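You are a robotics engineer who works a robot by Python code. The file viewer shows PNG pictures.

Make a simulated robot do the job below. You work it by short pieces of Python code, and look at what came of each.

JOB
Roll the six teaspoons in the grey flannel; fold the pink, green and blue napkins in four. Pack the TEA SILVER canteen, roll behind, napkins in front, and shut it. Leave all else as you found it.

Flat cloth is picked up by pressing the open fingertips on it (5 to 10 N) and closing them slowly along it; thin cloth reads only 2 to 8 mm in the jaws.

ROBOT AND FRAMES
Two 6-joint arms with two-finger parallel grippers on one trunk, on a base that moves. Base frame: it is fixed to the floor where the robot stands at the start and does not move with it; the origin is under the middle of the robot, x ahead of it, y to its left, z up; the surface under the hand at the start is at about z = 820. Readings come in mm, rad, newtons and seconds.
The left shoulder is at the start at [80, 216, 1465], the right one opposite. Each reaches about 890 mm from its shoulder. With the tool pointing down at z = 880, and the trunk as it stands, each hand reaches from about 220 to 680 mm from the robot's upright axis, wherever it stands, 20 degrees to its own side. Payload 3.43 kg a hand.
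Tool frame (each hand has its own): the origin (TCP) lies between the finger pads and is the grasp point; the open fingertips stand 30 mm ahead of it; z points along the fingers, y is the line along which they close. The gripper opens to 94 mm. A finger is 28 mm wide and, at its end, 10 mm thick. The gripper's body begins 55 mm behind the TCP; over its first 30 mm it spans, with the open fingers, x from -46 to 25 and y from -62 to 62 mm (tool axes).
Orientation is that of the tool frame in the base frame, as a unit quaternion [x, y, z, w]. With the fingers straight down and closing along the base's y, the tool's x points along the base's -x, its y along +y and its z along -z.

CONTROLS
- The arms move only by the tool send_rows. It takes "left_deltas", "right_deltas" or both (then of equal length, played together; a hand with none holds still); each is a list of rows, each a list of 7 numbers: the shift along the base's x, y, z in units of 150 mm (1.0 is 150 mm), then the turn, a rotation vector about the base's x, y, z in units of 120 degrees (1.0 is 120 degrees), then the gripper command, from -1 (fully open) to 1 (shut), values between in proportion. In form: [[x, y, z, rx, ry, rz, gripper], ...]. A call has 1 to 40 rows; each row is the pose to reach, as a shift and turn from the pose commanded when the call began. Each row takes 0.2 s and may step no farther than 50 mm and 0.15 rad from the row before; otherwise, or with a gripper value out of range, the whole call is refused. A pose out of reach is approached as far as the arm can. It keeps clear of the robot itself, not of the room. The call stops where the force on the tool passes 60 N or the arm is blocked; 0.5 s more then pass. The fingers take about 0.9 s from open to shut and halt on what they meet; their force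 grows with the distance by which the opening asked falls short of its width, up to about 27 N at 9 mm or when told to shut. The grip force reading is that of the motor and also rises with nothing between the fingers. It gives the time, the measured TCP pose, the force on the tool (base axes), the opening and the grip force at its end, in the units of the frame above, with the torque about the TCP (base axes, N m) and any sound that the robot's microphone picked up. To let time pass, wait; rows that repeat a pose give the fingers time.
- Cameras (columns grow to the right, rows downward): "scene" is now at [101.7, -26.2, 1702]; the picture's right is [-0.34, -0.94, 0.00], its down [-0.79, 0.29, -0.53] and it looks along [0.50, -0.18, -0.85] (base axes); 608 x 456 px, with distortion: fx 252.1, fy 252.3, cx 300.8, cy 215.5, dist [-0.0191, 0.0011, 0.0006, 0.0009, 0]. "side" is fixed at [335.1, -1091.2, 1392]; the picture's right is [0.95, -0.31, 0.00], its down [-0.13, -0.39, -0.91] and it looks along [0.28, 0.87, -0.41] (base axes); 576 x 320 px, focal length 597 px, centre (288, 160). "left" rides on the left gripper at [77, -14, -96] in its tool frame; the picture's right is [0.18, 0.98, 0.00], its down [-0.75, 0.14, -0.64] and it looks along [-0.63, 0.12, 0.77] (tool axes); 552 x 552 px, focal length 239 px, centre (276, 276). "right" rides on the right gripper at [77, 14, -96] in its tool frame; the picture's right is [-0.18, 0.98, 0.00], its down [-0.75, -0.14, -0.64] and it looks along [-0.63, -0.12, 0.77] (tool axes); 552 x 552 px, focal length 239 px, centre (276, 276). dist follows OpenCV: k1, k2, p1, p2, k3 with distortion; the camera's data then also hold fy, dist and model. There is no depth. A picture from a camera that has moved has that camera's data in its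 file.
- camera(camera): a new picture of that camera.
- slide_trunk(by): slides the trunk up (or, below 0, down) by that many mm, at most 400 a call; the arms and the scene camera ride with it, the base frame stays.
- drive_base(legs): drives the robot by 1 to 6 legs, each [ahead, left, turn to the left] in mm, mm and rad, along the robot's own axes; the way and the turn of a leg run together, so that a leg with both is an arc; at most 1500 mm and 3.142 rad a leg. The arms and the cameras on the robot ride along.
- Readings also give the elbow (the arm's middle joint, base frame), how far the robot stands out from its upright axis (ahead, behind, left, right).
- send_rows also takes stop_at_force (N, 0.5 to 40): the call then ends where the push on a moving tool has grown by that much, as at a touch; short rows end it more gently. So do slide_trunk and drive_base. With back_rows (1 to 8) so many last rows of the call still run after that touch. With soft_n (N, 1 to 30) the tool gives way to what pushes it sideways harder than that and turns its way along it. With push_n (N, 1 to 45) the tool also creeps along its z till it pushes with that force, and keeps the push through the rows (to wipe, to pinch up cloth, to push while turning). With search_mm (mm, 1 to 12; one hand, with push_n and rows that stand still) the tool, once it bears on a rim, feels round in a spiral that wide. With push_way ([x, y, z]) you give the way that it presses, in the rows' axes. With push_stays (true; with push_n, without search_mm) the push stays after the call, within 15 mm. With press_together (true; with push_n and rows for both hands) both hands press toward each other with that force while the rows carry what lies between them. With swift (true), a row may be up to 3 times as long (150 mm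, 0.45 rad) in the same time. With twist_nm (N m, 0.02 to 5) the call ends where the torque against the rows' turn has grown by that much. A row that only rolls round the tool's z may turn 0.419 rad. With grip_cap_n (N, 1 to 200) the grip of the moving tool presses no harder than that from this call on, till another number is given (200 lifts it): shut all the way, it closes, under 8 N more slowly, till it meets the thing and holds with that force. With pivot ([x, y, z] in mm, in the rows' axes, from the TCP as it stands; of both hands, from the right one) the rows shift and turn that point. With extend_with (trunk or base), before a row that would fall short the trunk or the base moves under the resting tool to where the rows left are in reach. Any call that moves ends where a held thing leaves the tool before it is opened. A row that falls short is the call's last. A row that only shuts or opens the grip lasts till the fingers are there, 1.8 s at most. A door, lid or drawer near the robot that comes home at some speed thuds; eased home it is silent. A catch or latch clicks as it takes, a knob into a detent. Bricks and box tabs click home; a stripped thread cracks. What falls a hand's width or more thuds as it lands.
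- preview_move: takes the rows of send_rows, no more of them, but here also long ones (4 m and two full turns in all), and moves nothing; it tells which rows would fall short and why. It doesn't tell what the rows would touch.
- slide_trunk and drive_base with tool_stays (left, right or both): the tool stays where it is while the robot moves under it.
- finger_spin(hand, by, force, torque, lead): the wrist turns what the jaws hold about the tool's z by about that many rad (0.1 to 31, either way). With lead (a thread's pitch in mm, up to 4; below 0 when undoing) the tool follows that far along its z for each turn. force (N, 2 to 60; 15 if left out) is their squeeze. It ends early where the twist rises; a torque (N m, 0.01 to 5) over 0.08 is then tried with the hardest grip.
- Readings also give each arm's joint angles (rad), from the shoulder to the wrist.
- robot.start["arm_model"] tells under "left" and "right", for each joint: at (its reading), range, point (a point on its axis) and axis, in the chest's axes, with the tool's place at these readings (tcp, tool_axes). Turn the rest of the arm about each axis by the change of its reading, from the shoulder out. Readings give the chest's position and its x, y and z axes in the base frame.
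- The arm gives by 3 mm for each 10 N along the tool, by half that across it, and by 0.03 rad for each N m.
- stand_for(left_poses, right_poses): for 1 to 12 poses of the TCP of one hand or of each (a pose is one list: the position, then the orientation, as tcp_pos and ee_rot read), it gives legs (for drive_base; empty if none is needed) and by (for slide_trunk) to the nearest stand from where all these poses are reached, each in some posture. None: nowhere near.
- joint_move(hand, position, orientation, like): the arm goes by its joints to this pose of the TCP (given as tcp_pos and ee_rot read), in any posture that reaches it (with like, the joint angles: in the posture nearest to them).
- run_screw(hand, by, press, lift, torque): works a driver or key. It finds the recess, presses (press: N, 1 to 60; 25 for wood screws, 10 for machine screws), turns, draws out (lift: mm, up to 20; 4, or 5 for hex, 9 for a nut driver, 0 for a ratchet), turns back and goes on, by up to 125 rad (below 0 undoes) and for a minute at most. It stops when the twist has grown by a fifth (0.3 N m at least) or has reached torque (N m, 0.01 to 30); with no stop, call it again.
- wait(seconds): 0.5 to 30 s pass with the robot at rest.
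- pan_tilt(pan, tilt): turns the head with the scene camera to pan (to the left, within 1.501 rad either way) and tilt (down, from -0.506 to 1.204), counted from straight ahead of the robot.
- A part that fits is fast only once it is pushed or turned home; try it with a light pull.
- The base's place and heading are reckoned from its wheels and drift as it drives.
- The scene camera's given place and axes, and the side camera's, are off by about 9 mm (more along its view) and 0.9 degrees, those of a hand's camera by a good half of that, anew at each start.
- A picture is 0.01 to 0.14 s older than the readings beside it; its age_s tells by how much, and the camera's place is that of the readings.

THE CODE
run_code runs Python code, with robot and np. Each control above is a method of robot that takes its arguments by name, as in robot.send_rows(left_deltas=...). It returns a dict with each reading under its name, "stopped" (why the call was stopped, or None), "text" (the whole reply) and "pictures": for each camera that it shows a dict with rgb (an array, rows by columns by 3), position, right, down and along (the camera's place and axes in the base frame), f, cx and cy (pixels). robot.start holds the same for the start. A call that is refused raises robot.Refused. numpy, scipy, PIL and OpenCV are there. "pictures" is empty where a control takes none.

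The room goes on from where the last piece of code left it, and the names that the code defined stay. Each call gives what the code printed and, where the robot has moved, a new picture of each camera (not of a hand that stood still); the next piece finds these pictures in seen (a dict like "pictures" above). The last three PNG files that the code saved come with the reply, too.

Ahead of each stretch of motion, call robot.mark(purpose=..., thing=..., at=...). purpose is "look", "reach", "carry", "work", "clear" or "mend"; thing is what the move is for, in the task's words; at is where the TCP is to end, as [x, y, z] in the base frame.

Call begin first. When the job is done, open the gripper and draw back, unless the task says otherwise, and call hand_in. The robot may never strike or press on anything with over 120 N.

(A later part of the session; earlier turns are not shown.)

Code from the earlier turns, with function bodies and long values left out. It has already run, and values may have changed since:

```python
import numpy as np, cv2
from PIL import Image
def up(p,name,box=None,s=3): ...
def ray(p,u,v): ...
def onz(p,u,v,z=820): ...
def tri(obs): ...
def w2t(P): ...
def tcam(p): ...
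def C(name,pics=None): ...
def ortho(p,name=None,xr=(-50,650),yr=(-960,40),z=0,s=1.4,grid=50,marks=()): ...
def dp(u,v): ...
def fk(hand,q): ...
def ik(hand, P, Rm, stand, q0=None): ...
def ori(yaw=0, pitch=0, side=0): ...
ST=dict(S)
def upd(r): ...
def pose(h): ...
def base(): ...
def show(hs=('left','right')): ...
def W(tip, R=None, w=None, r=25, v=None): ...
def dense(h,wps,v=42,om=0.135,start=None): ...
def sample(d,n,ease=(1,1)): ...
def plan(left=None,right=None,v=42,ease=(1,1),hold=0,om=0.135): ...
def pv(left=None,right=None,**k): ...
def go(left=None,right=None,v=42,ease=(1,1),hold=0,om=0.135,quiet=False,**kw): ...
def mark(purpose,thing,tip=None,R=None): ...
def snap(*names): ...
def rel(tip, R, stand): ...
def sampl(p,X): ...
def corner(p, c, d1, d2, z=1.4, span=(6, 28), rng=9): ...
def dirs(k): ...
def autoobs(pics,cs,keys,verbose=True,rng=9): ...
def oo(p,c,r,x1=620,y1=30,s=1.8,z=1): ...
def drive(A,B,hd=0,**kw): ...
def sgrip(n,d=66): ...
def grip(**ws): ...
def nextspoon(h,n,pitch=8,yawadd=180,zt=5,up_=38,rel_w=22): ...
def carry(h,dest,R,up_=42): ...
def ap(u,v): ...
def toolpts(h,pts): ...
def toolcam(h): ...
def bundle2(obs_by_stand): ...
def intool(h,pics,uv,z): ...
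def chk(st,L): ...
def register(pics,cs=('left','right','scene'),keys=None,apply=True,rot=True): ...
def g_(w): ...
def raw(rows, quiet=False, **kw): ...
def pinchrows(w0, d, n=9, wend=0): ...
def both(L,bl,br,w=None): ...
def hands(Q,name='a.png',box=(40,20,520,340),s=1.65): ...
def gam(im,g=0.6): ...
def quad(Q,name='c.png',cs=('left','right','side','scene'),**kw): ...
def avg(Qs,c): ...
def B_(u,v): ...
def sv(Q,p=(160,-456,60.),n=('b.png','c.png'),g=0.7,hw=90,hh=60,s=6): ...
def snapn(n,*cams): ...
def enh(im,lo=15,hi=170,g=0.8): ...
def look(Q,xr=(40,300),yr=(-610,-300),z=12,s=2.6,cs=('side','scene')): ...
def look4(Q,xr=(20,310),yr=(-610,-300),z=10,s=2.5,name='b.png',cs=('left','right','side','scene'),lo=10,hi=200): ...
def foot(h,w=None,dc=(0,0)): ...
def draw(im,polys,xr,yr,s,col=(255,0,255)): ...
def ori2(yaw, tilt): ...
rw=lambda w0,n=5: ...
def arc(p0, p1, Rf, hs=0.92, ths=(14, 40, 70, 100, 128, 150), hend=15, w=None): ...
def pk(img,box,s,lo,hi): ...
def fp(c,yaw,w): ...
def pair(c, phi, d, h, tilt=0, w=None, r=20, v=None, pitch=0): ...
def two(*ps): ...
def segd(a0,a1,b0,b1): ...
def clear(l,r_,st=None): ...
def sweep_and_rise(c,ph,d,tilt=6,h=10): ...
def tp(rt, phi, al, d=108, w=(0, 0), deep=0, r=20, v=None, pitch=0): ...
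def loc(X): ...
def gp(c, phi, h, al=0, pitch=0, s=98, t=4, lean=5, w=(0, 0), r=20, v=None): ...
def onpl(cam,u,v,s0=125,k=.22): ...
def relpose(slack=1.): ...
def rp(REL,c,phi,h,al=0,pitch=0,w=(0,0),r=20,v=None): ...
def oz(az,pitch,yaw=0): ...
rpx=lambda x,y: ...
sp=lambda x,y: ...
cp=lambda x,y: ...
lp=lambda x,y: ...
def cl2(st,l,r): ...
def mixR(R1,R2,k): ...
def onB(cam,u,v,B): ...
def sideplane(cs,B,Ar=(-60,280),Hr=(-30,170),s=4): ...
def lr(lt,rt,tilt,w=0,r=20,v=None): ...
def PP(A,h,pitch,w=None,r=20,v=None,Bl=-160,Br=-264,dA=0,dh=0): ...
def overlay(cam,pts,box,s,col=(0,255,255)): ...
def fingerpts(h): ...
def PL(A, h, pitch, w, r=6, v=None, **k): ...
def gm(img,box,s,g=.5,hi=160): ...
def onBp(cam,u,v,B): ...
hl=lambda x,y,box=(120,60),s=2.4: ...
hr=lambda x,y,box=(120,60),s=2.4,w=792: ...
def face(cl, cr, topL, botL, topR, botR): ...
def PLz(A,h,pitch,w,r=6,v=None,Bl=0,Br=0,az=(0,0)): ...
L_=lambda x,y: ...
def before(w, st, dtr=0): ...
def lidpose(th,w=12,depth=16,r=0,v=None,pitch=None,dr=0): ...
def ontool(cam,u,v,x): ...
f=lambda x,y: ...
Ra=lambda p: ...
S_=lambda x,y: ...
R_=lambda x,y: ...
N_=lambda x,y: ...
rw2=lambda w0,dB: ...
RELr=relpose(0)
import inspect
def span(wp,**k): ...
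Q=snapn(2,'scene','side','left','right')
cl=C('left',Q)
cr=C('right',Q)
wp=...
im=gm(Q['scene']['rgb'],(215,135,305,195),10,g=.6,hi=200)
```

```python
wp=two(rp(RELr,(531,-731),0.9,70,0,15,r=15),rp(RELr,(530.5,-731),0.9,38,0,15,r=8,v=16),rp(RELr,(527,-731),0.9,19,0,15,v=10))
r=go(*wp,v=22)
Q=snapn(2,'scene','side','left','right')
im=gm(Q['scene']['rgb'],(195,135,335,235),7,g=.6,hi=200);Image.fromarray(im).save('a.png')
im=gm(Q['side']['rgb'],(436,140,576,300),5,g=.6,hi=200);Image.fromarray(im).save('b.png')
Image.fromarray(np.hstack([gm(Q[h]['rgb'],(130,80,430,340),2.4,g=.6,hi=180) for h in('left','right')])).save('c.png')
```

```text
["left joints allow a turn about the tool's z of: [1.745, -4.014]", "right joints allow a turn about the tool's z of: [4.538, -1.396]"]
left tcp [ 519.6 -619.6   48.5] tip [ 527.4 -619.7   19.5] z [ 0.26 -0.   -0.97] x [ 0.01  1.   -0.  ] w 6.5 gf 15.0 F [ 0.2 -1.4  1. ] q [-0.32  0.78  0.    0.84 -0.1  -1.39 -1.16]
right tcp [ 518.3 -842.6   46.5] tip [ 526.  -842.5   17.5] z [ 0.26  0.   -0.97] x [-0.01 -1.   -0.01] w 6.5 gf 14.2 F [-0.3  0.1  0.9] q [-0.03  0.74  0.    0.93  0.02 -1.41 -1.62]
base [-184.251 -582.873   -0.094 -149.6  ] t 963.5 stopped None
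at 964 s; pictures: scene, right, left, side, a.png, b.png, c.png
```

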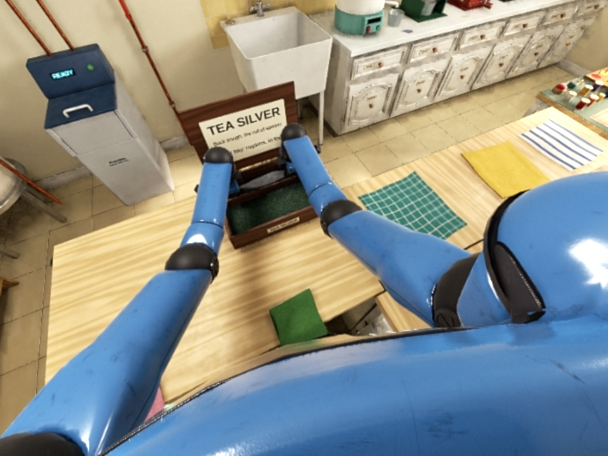

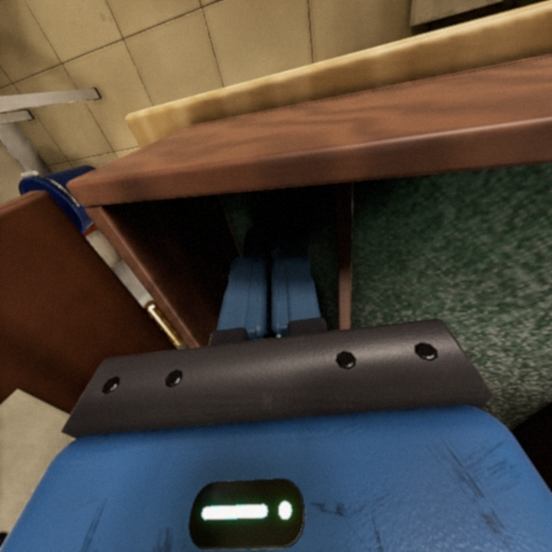

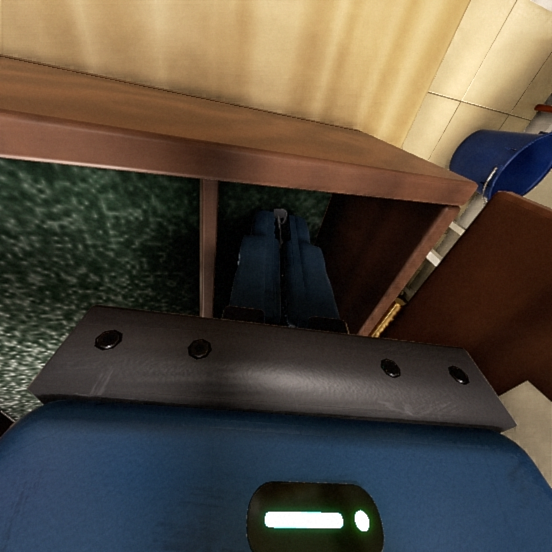

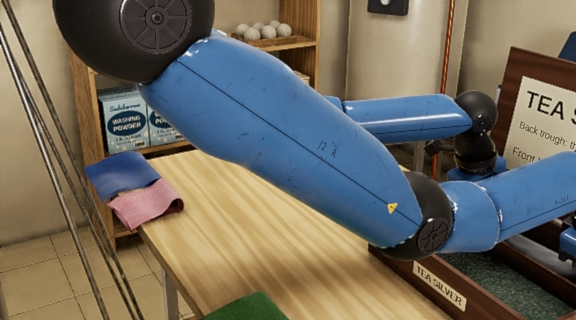

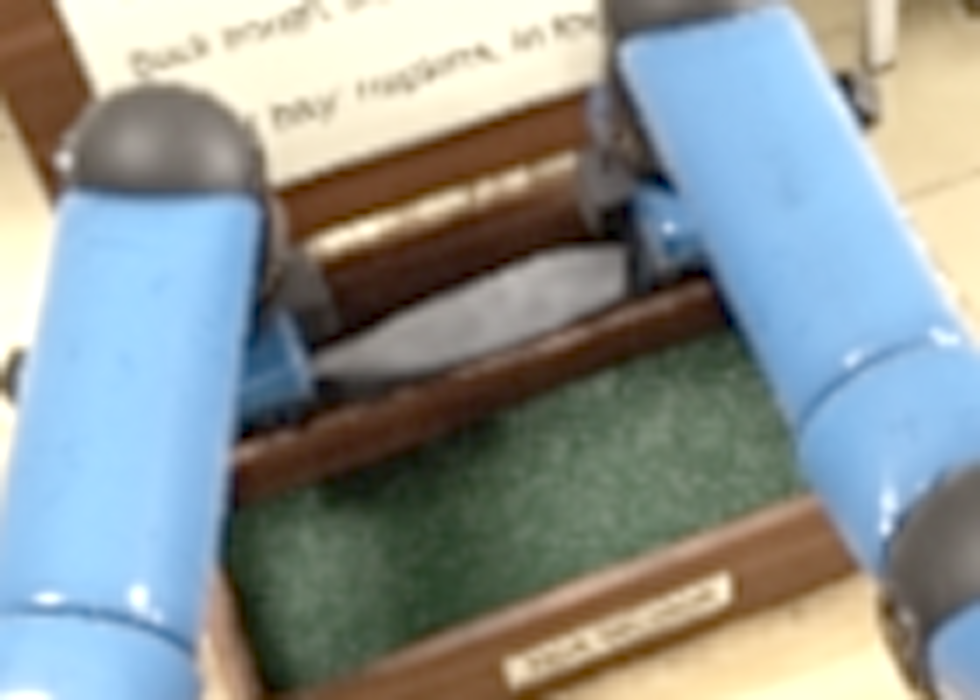

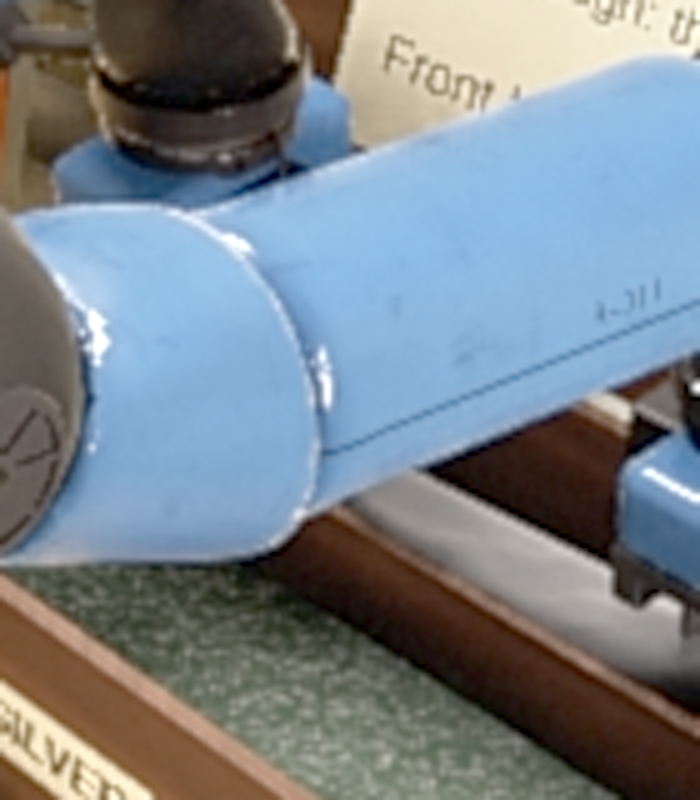

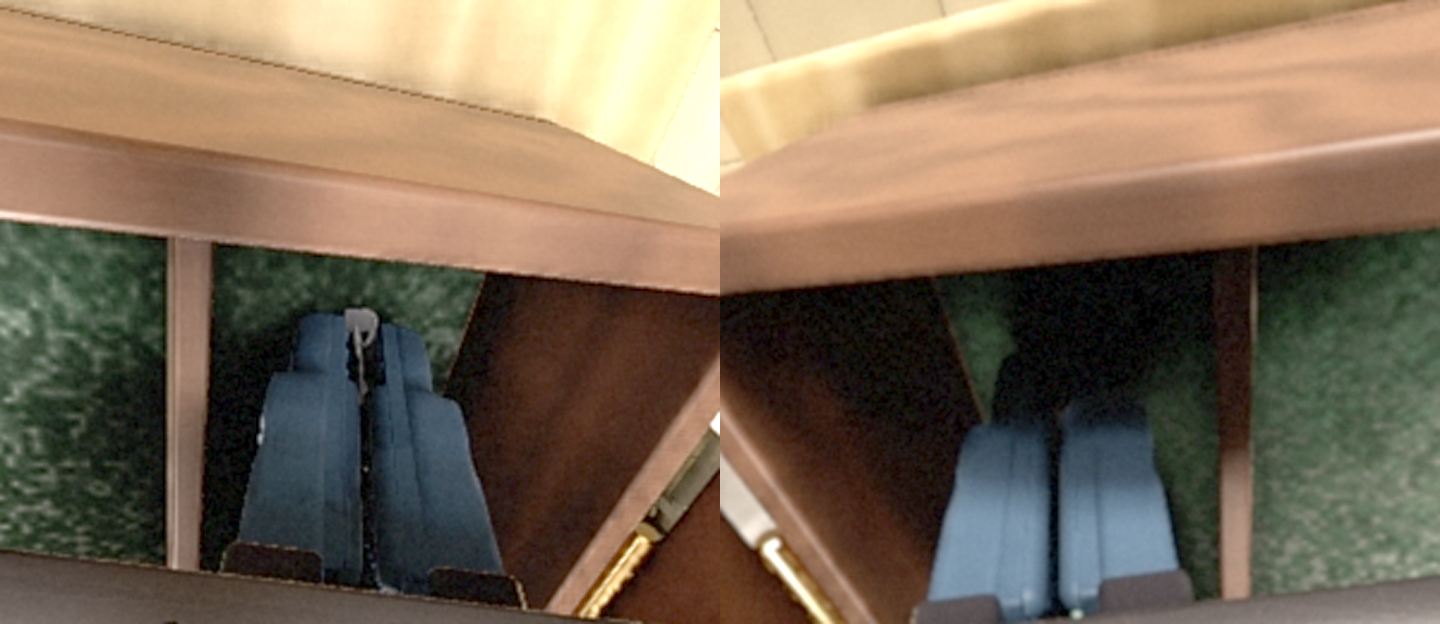

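```python
mark('clear','roll of teaspoons in the grey flannel',(505,-732,110))
r=grip(left=22,right=22,grip_cap_n=200)
zz=np.array([np.sin(np.radians(15)),0,-np.cos(np.radians(15))])
L=[W((526,-604,26),ori(-90,15),22,r=8,v=10),W((524,-598,50),ori(-90,15),22,r=10,v=16),W((512,-598,110),ori(-90,16),22,v=28)]
R=[W((524.5,-859,24),ori(90,15),22,r=8,v=10),W((522,-865,48),ori(90,15),22,r=10,v=16),W((510,-865,108),ori(90,16),22,v=28)]
r=go(L,R)
Q=snapn(3,'scene','side','left','right')
im=gm(Q['scene']['rgb'],(195,135,335,235),7,g=.6,hi=200);Image.fromarray(im).save('a.png')
im=gm(Q['side']['rgb'],(436,140,576,300),5,g=.6,hi=200);Image.fromarray(im).save('b.png')
Image.fromarray(np.hstack([gm(Q[h]['rgb'],(130,80,430,340),2.4,g=.6,hi=180) for h in('left','right')])).save('c.png')
```

```text
['left_mean force: [0.41, -1.39, 1.38]', 'right_mean force: [-0.38, 0.24, 0.39]']
left tcp [ 519.8 -619.7   48.2] tip [ 527.5 -619.8   19.2] z [ 0.26 -0.   -0.97] x [ 0.01  1.   -0.  ] w 21.6 gf 0.0 F [ 0.1 -1.5  1.5] q [-0.32  0.79  0.    0.84 -0.1  -1.39 -1.16]
right tcp [ 518.5 -842.7   46.1] tip [ 526.1 -842.6   17.1] z [ 0.26  0.   -0.97] x [-0.01 -1.   -0.01] w 21.6 gf 0.0 F [-0.3  0.4  0.2] q [-0.03  0.74  0.    0.92  0.02 -1.4  -1.62]
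base [-184.251 -582.873   -0.094 -149.6  ] t 965.2 stopped None
["left joints allow a turn about the tool's z of: [1.745, -4.189]", "right joints allow a turn about the tool's z of: [4.538, -1.222]"]
left tcp [ 503.8 -597.3  139.1] tip [ 512.2 -597.3  110.3] z [ 0.28 -0.   -0.96] x [ 0.  1. -0.] w 21.6 gf 0.1 F [0.3 0.3 0.3] q [-0.3   0.72  0.    1.24 -0.11 -1.7  -1.2 ]
right tcp [ 501.6 -864.9  137.3] tip [ 510.  -864.9  108.5] z [ 0.28 -0.   -0.96] x [ 0. -1.  0.] w 21.6 gf 0.0 F [ 1.3 -0.6  0.8] q [ 0.01  0.71  0.    1.26  0.03 -1.69 -1.67]
base [-184.251 -582.873   -0.094 -149.6  ] t 967.0 stopped None
at 967 s; pictures: scene, right, left, side, a.png, b.png, c.png
```

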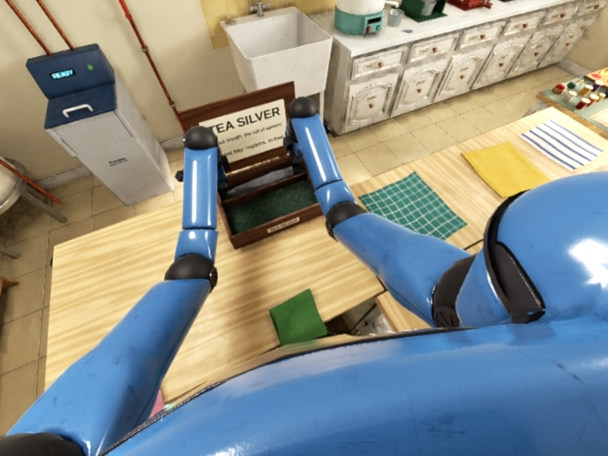

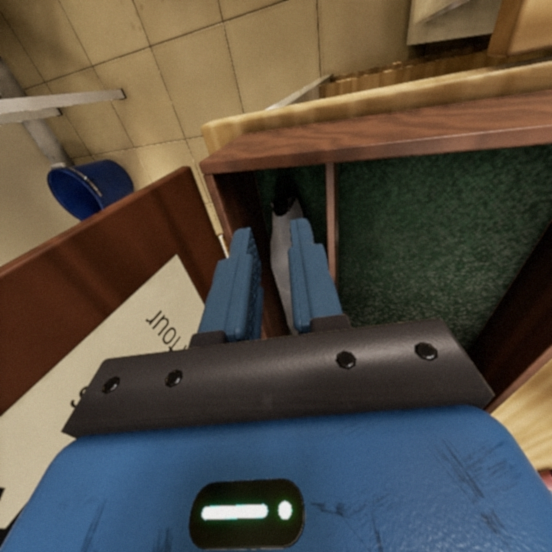

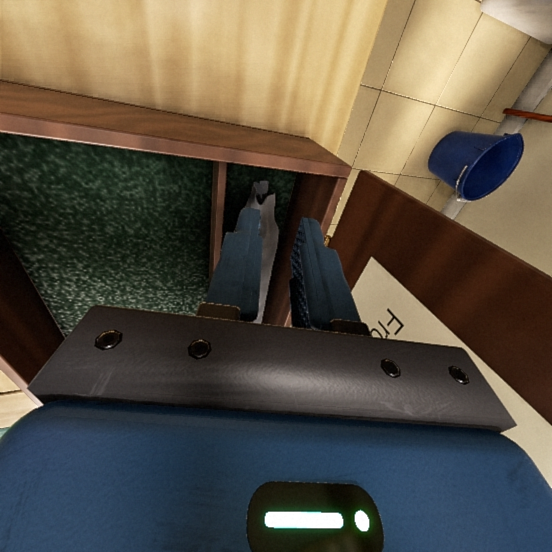

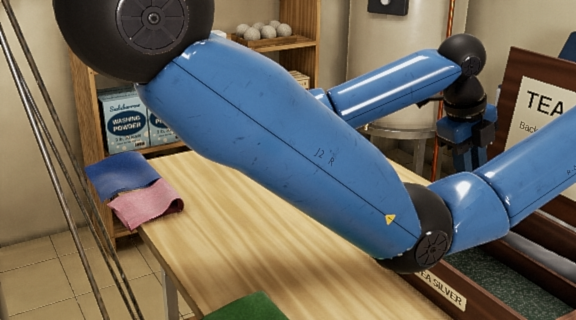

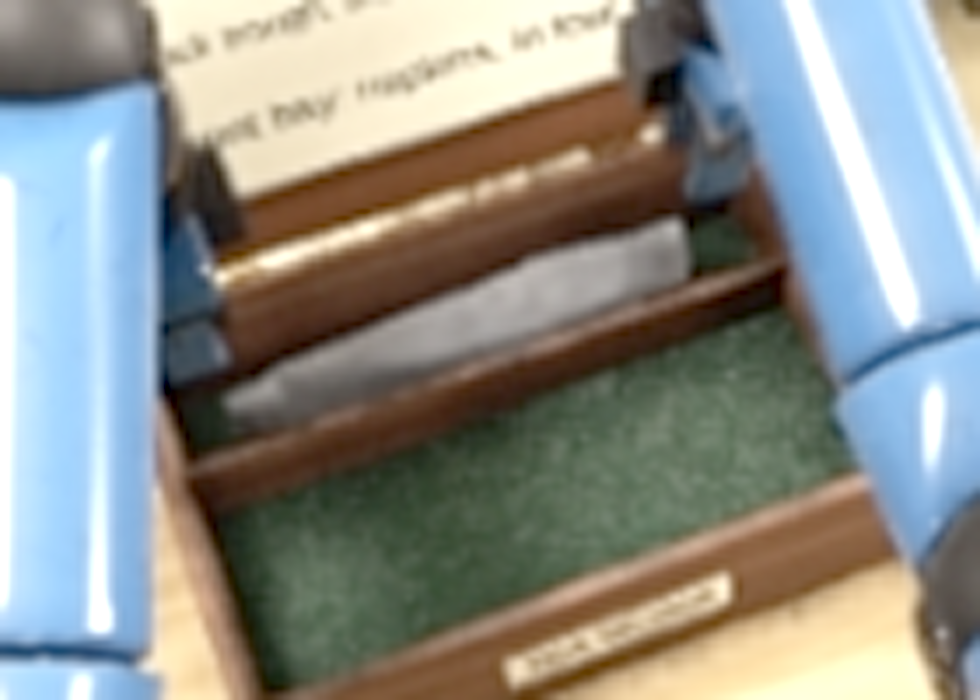

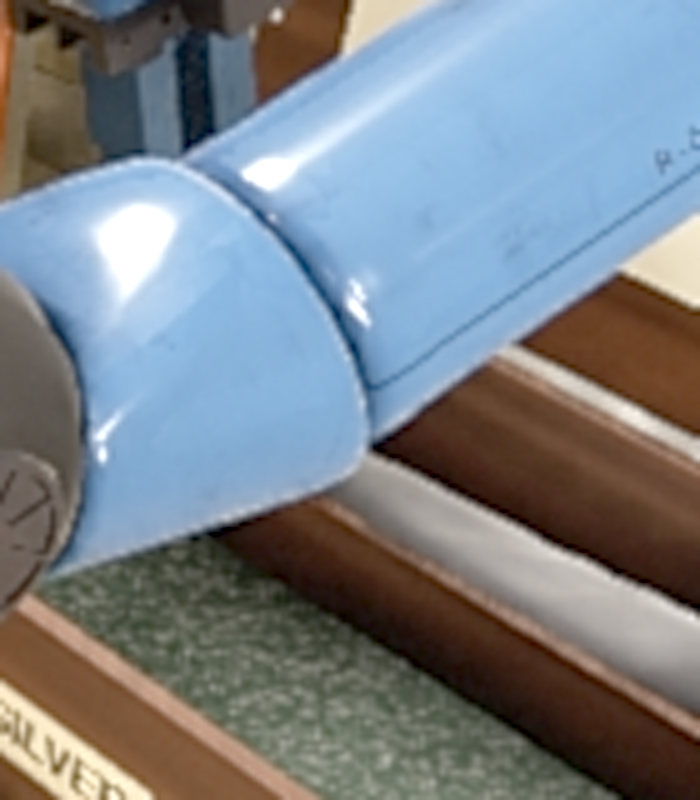

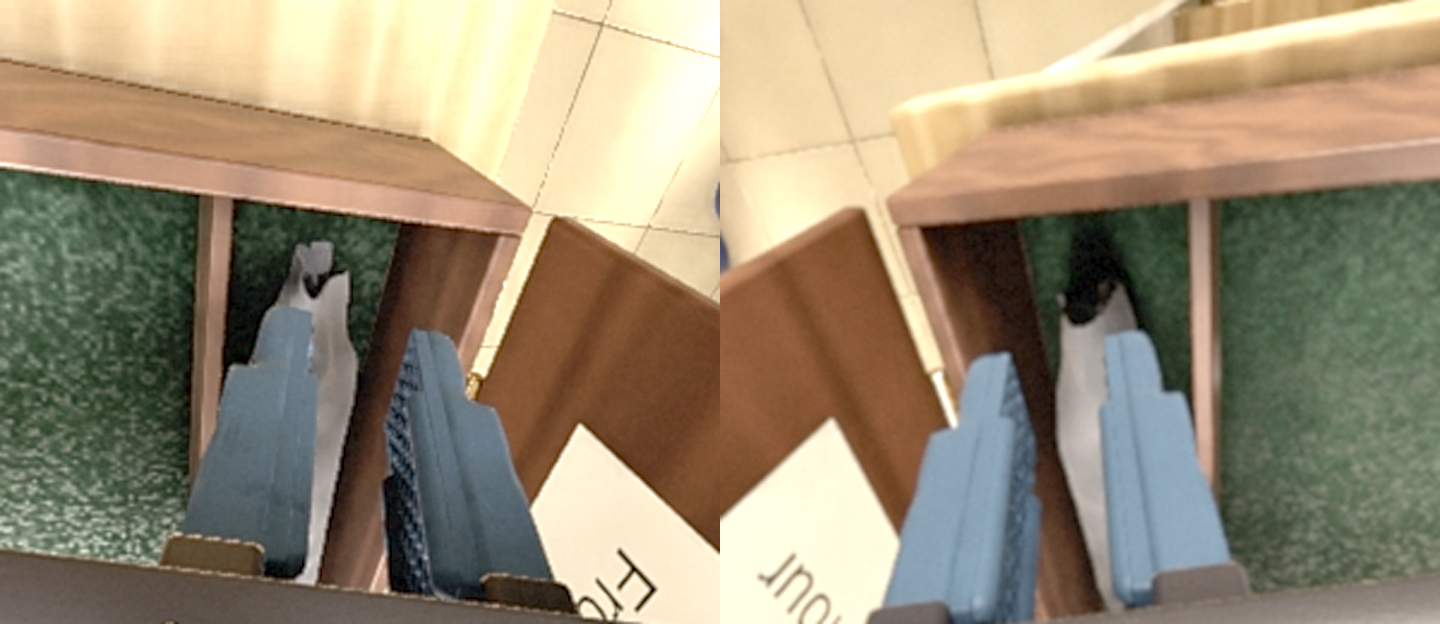

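```python
mark('reach','green napkin',(-20,-649,0))
r=upd(robot.slide_trunk(by=90))
r=drive(-475,-588,0)
Q=snapn(3,'scene','side')
up(Q['scene']['rgb'],'a.png',(150,90,420,360),4)
up(Q['side']['rgb'],'b.png',None,2)
```

```text
[]
left tcp [ 213.2 -538.4  230. ] tip [ 221.5 -537.6  201.2] z [ 0.28  0.03 -0.96] x [-0.09  1.    0.  ] w 21.6 gf 0.1 F [ 0.3 -1.9 -0.2] q [-0.3   0.72  0.    1.24 -0.11 -1.7  -1.2 ]
right tcp [ 236.4 -804.7  228.6] tip [ 244.7 -803.9  199.8] z [ 0.28  0.02 -0.96] x [ 0.1  -0.99  0.  ] w 21.6 gf 0.1 F [ 0.6 -1.4 -0.5] q [ 0.01  0.71  0.    1.26  0.03 -1.69 -1.67]
base [-469.748 -588.665    0.006  -59.6  ] t 971.1 stopped None
at 971 s; pictures: scene, right, left, side, a.png, b.png
```

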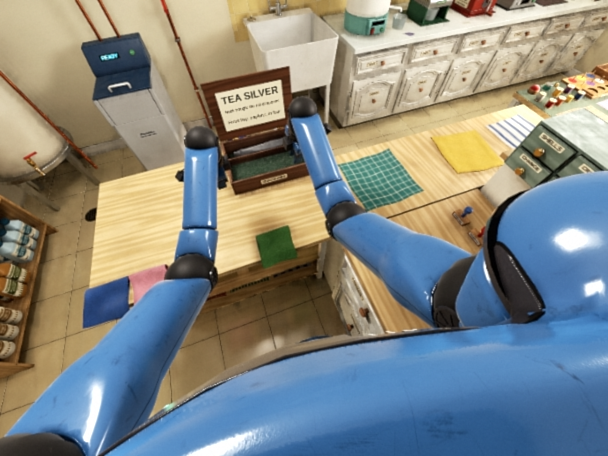

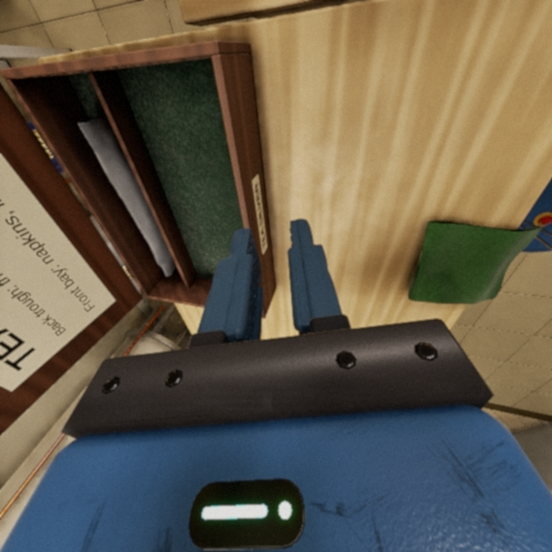

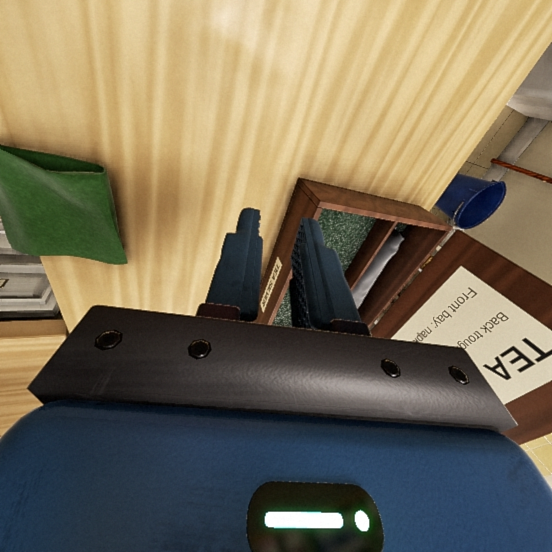

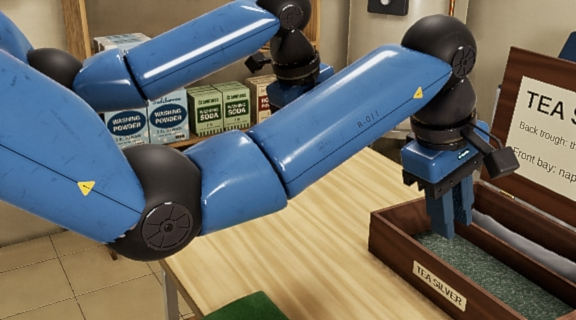

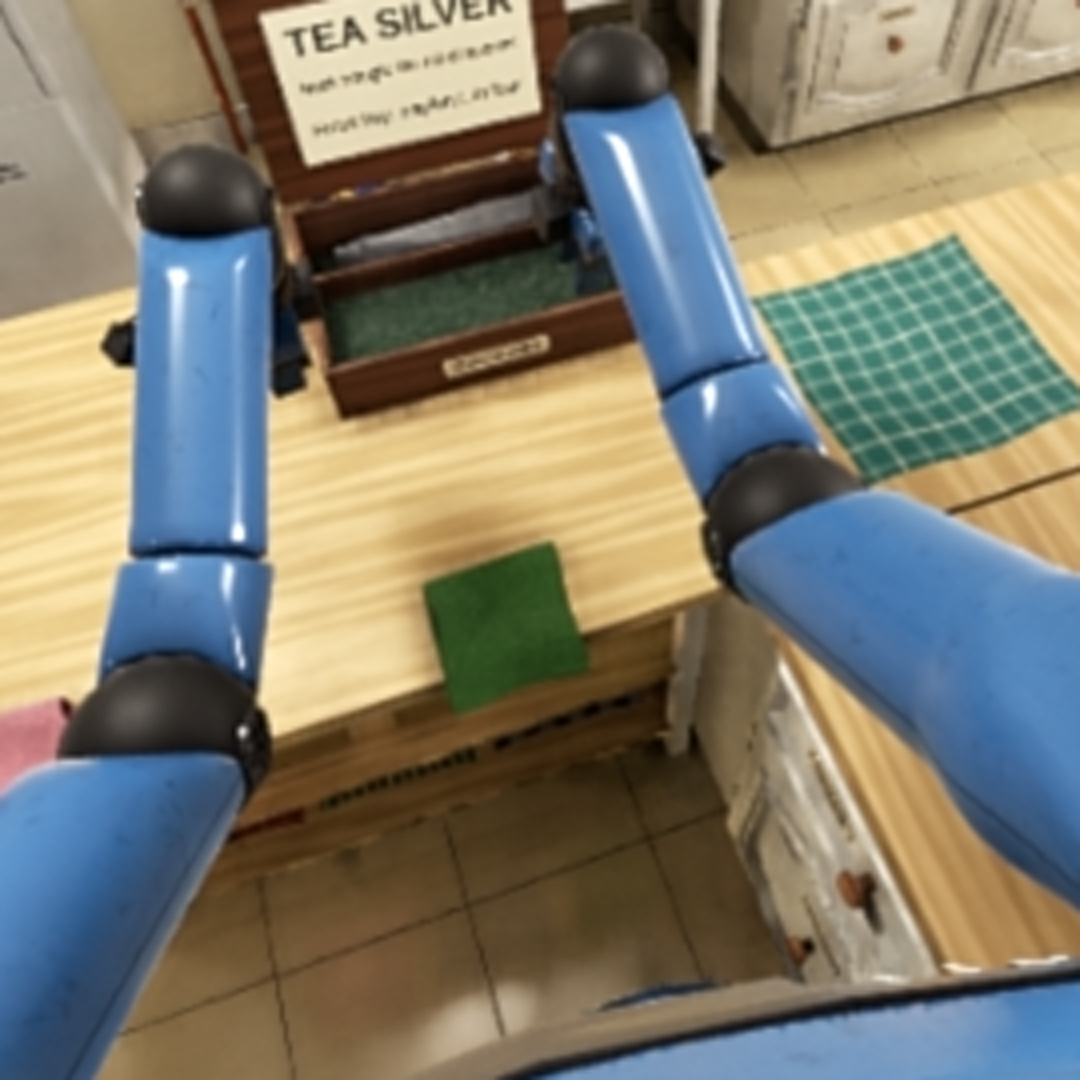

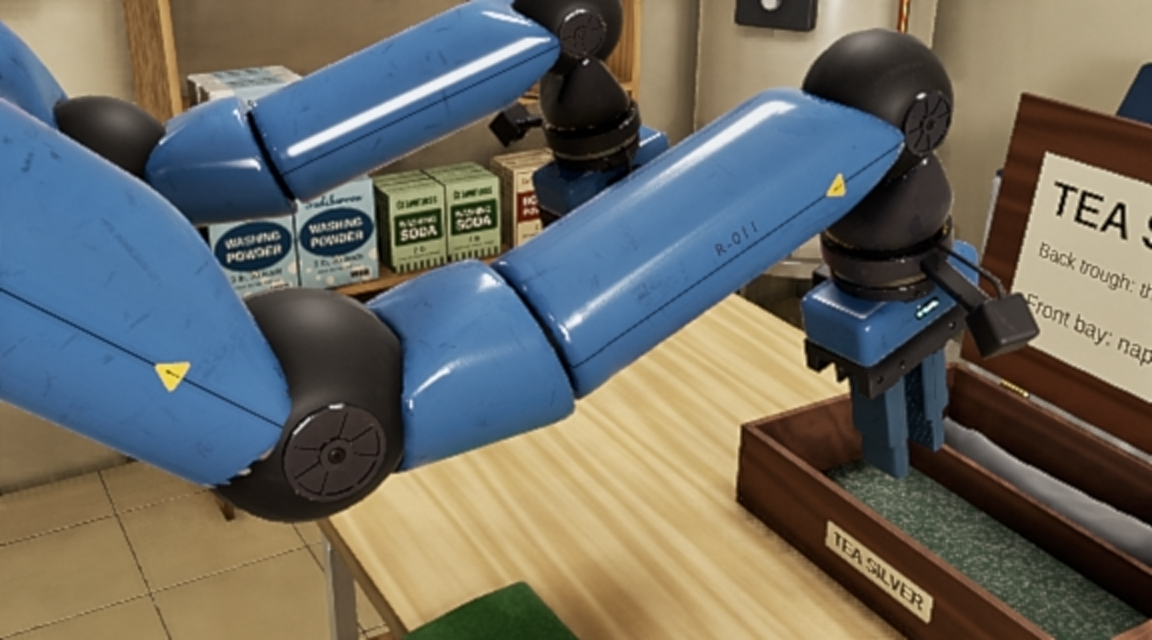

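```python
L=[W((20,-585,120),ori(-90,34),36,r=60),W((-62,-596,45),ori(-90,46),50,r=25),W((-68,-597,3),ori(-90,48),54,v=25)]
R=[W((25,-722,120),ori(90,34),36,r=60),W((-62,-703,45),ori(90,46),50,r=25),W((-68,-701,3),ori(90,48),54,v=25)]
r=pv(L,R)
if 'every row' in r['text']:
    r=go(L,R)
    Q=snapn(3,'scene','side','left','right')
    hands(Q,box=(120,60,450,340),s=2.4)
```

```text
13 rows: every row is in reach
["left joints allow a turn about the tool's z of: [2.618, -2.443]", "right joints allow a turn about the tool's z of: [2.443, -2.269]"]
left tcp [ -89.2 -597.3   21.7] tip [ -66.9 -597.3    1.6] z [ 0.74  0.   -0.67] x [-0.  1.  0.] w 53.6 gf 0.0 F [-0.1 -0.3  0.9] q [-0.99 -0.22  0.    1.7  -0.78 -1.09 -0.35]
right tcp [ -89.  -701.4   21.9] tip [ -66.8 -701.5    1.8] z [ 0.74 -0.   -0.67] x [-0. -1.  0.] w 52.3 gf 0.0 F [ 1.  -1.6 -0.7] q [-0.6  -0.46  0.    1.88 -0.64 -0.79 -0.65]
base [-469.454 -588.728    0.006  -59.6  ] t 974.1 stopped None
at 974 s; pictures: scene, right, left, side, a.png
```

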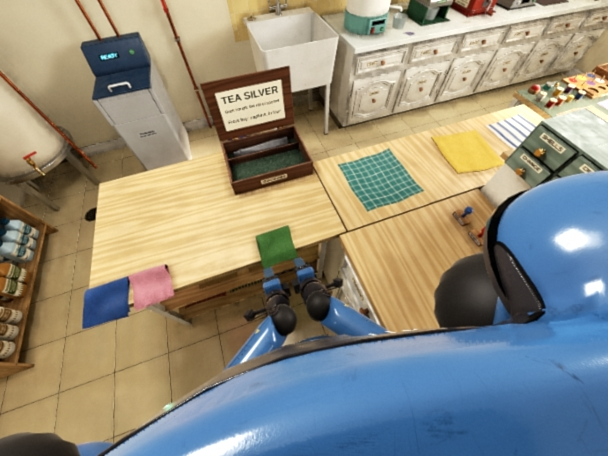

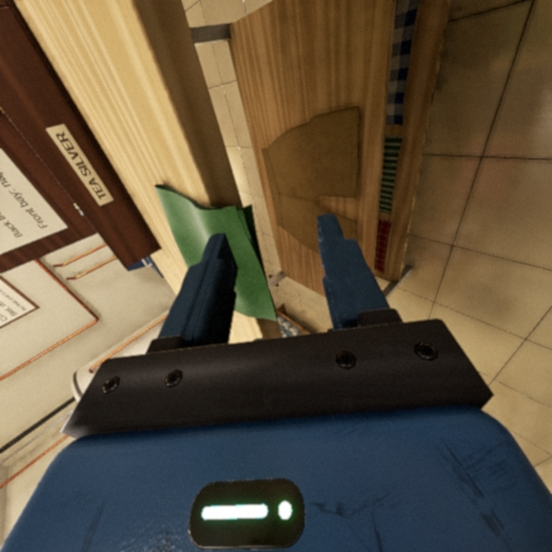

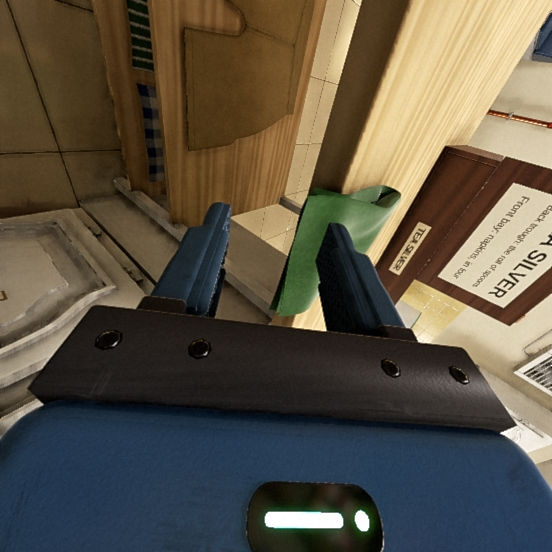

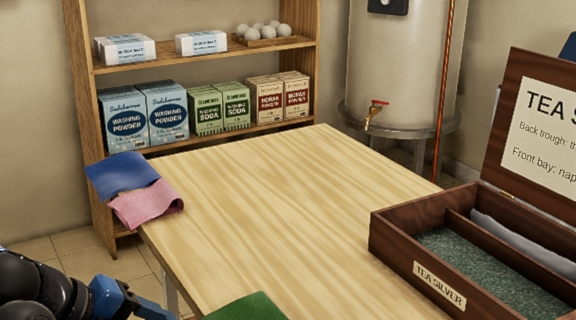

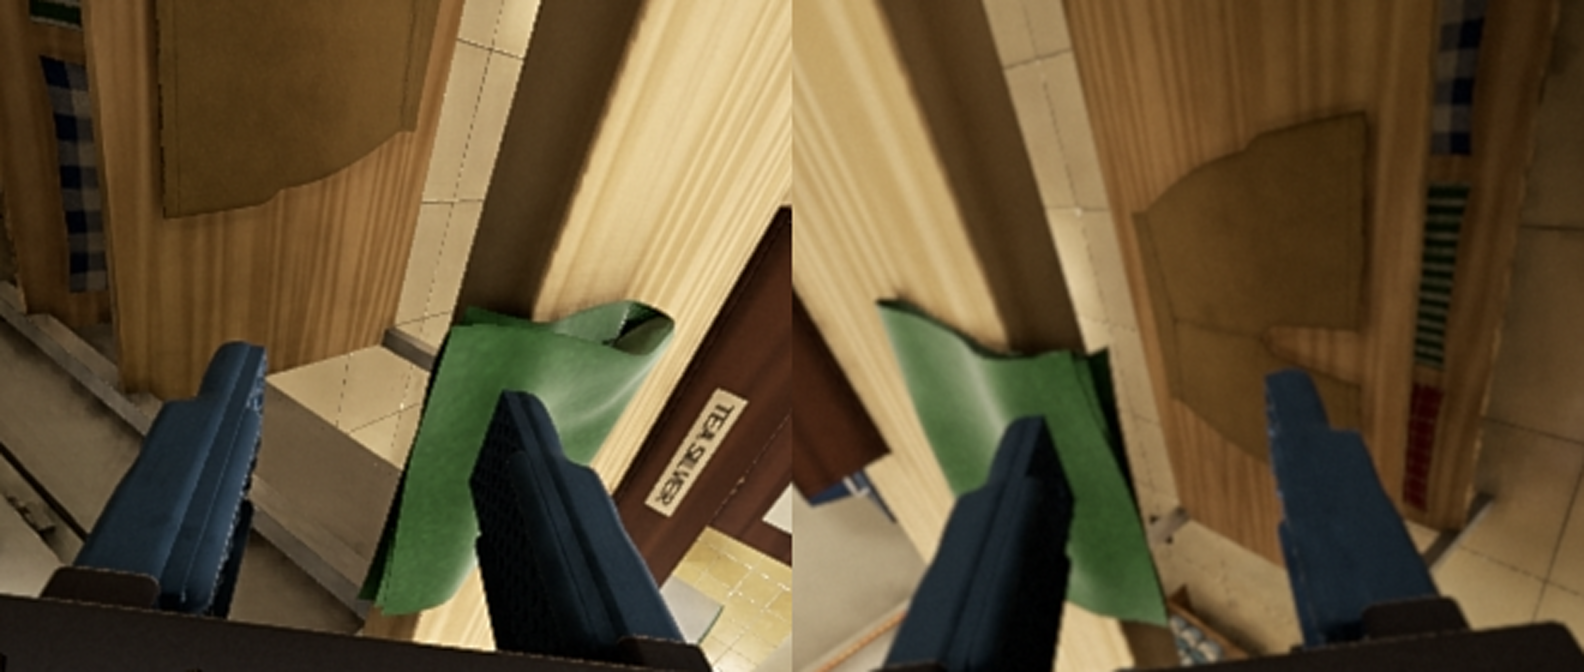

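```python
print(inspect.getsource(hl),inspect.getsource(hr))
cl=C('left',Q);cr=C('right',Q)
def t2(a,b):
    X,e=tri([(cl,*hl(*a)),(cr,*hr(*b))]);return X.round(1),e
print('left top corner',t2((453,326),(1166,624)))
print('right top corner',t2((381,612),(1071,351)))
print('right low corner',t2((360,598),(1108,348)))
Image.fromarray(np.hstack([gm(Q['left']['rgb'],(255,170,375,330),6,g=.6,hi=150),gm(Q['right']['rgb'],(180,175,300,335),6,g=.6,hi=150)])).save('a.png')
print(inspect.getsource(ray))
```

```text
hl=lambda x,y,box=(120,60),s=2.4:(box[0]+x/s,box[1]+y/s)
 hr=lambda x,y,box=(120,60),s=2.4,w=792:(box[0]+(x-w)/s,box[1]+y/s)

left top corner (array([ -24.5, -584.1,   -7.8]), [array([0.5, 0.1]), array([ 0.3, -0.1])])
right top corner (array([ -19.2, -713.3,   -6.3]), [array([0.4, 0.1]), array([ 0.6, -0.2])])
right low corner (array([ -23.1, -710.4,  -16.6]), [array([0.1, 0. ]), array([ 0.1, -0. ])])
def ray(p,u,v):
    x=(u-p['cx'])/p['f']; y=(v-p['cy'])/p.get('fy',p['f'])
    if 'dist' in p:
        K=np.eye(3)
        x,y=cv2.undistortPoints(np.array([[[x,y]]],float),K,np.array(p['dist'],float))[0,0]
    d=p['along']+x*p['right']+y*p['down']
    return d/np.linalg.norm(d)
at 974 s; pictures: a.png
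```

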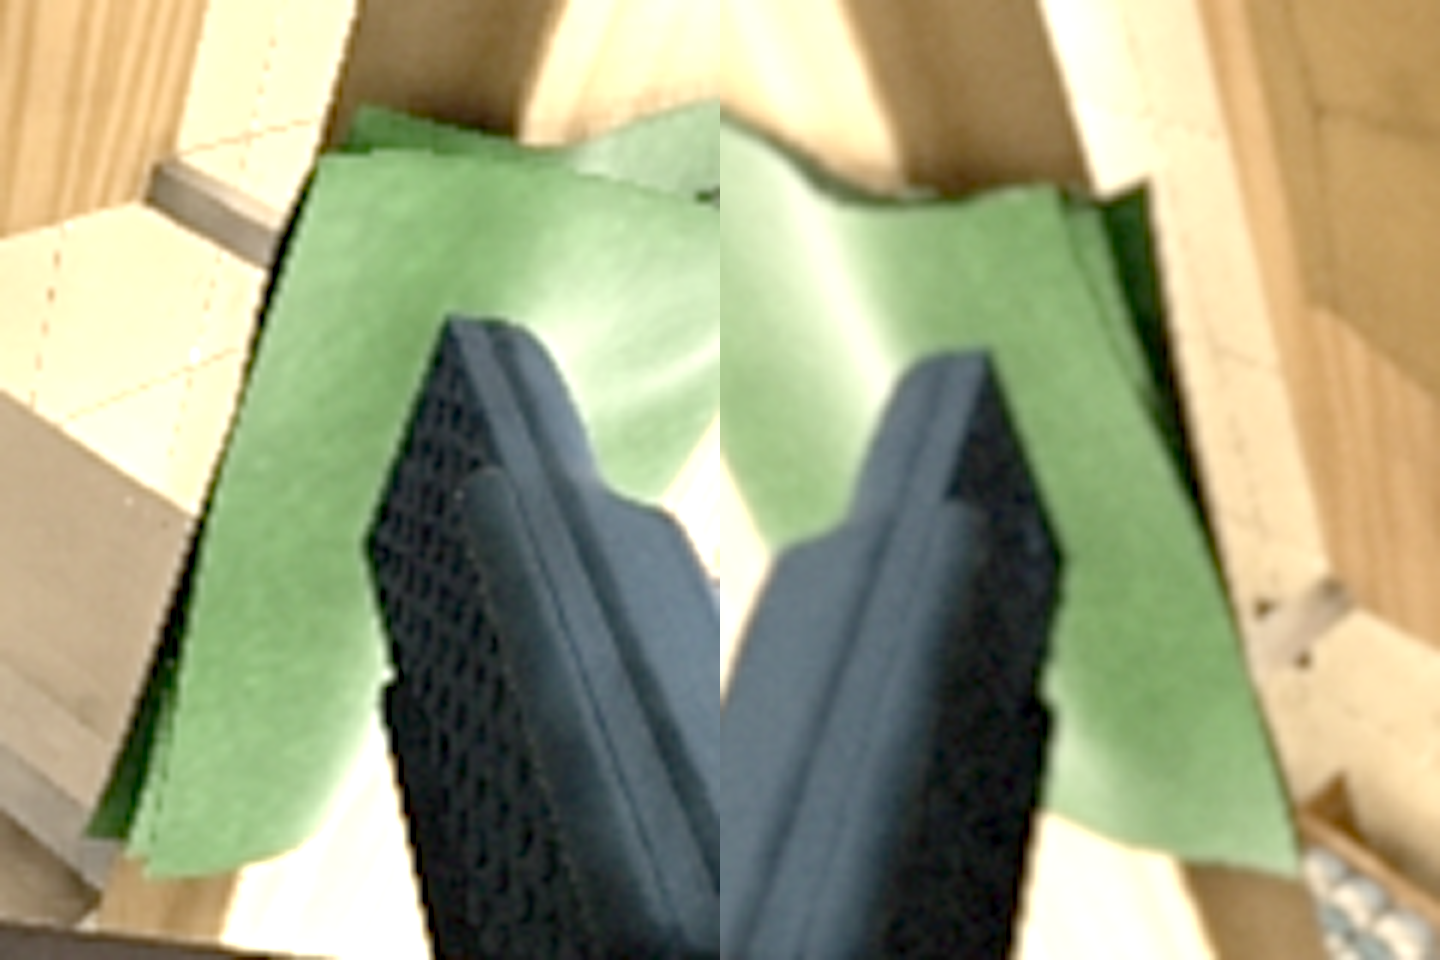

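```python
import linecache
print('L top edge',[onz(cl,*hl(*p),z).round(1) for p in[(535,312),(590,160)] for z in(1,)],'low edge',[onz(cl,*hl(*p),-28).round(1) for p in[(465,305),(500,160)]])
print('R top edge',[onz(cr,*hr(*p),z).round(1) for p in[(1008,345),(945,170)] for z in(1,)],'low edge',[onz(cr,*hr(*p),-28).round(1) for p in[(1085,345),(1035,170)]])
print('left lower corner',[onBp(cl,*hl(467,308),b) for b in(-586,-582,-578)])
print('loop L',[onBp(cl,*hl(*p),-585) for p in[(635,300),(672,320),(640,352),(600,345)]])
K=dict(Bl=-597,Br=-701,az=(0,0));p=90
L,R=two(PLz(-56,-29,p-28,50,r=12,**K),PLz(-30,-27,p-10,48,r=10,v=18,**K),PLz(0,-22,p,44,r=4,v=12,**K),PLz(0,-4,p,28,v=6,**K))
r=pv(L,R)
```

```text
L top edge [array([   6.5, -581.1,    1. ]), array([   5.7, -539.6,    1. ])] low edge [array([  13.7, -590.9,  -28. ]), array([   9.6, -546.3,  -28. ])]
R top edge [array([   8.7, -712.8,    1. ]), array([   5.8, -763.8,    1. ])] low edge [array([  10.1, -699.8,  -28. ]), array([   9.1, -756.6,  -28. ])]
left lower corner [array([  -1.8, -586. ,  -18.2]), array([ -12.9, -582. ,  -11.9]), array([ -24. , -578. ,   -5.6])]
loop L [array([  82.5, -585. ,    7.1]), array([  75.7, -585. ,   25. ]), array([  25.6, -585. ,   31.2]), array([  15.9, -585. ,   21.4])]
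10 rows: every row is in reach
at 974 s; pictures: scene, side
```

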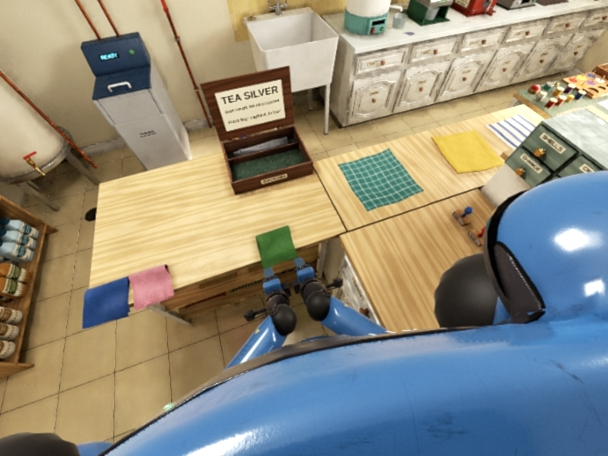

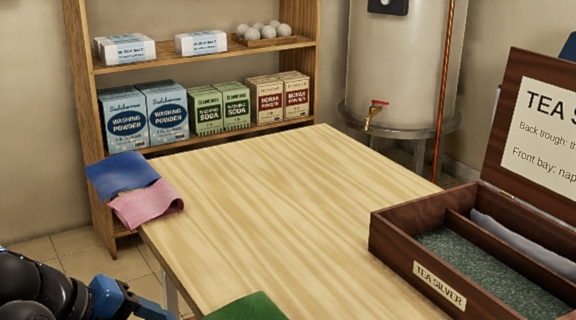

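```python
mark('reach','green napkin',(1,-597,4),ori(-90,90))
L,R=two(PLz(-56,-29,p-28,50,r=12,**K),PLz(-30,-27,p-10,48,r=10,v=18,**K),PLz(0.5,-22,p,44,r=4,v=12,**K),PLz(0.5,-4,p,28,v=6,**K))
r=go(L,R)
Q=snapn(4,'scene','side','left','right')
Image.fromarray(np.hstack([gm(Q['left']['rgb'],(215,185,335,330),6,.6,200),gm(Q['right']['rgb'],(225,185,345,330),6,.6,200)])).save('a.png')
Image.fromarray(gm(Q['scene']['rgb'],(230,200,340,310),7,.8,255)).save('c.png')
```

```text
["left joints allow a turn about the tool's z of: [2.967, -2.269]", "right joints allow a turn about the tool's z of: [2.094, -2.793]"]
left tcp [ -29.5 -596.7   10.7] tip [   0.5 -596.8   10.5] z [ 1.   -0.   -0.01] x [0. 1. 0.] w 27.6 gf 0.1 F [-0.6  1.3  0.6] q [-0.96 -0.01  0.    0.98 -1.95 -1.07  0.7 ]
right tcp [ -29.2 -700.7    9.8] tip [   0.8 -700.5    9.9] z [1.   0.01 0.  ] x [ 0.01 -1.    0.  ] w 28.1 gf 0.1 F [ 1.8  0.  -1.5] q [-0.58 -0.24  0.    1.18 -2.31 -0.83  0.92]
base [-469.454 -588.728    0.006  -59.6  ] t 976.8 stopped None
at 977 s; pictures: scene, right, left, side, a.png, c.png
```

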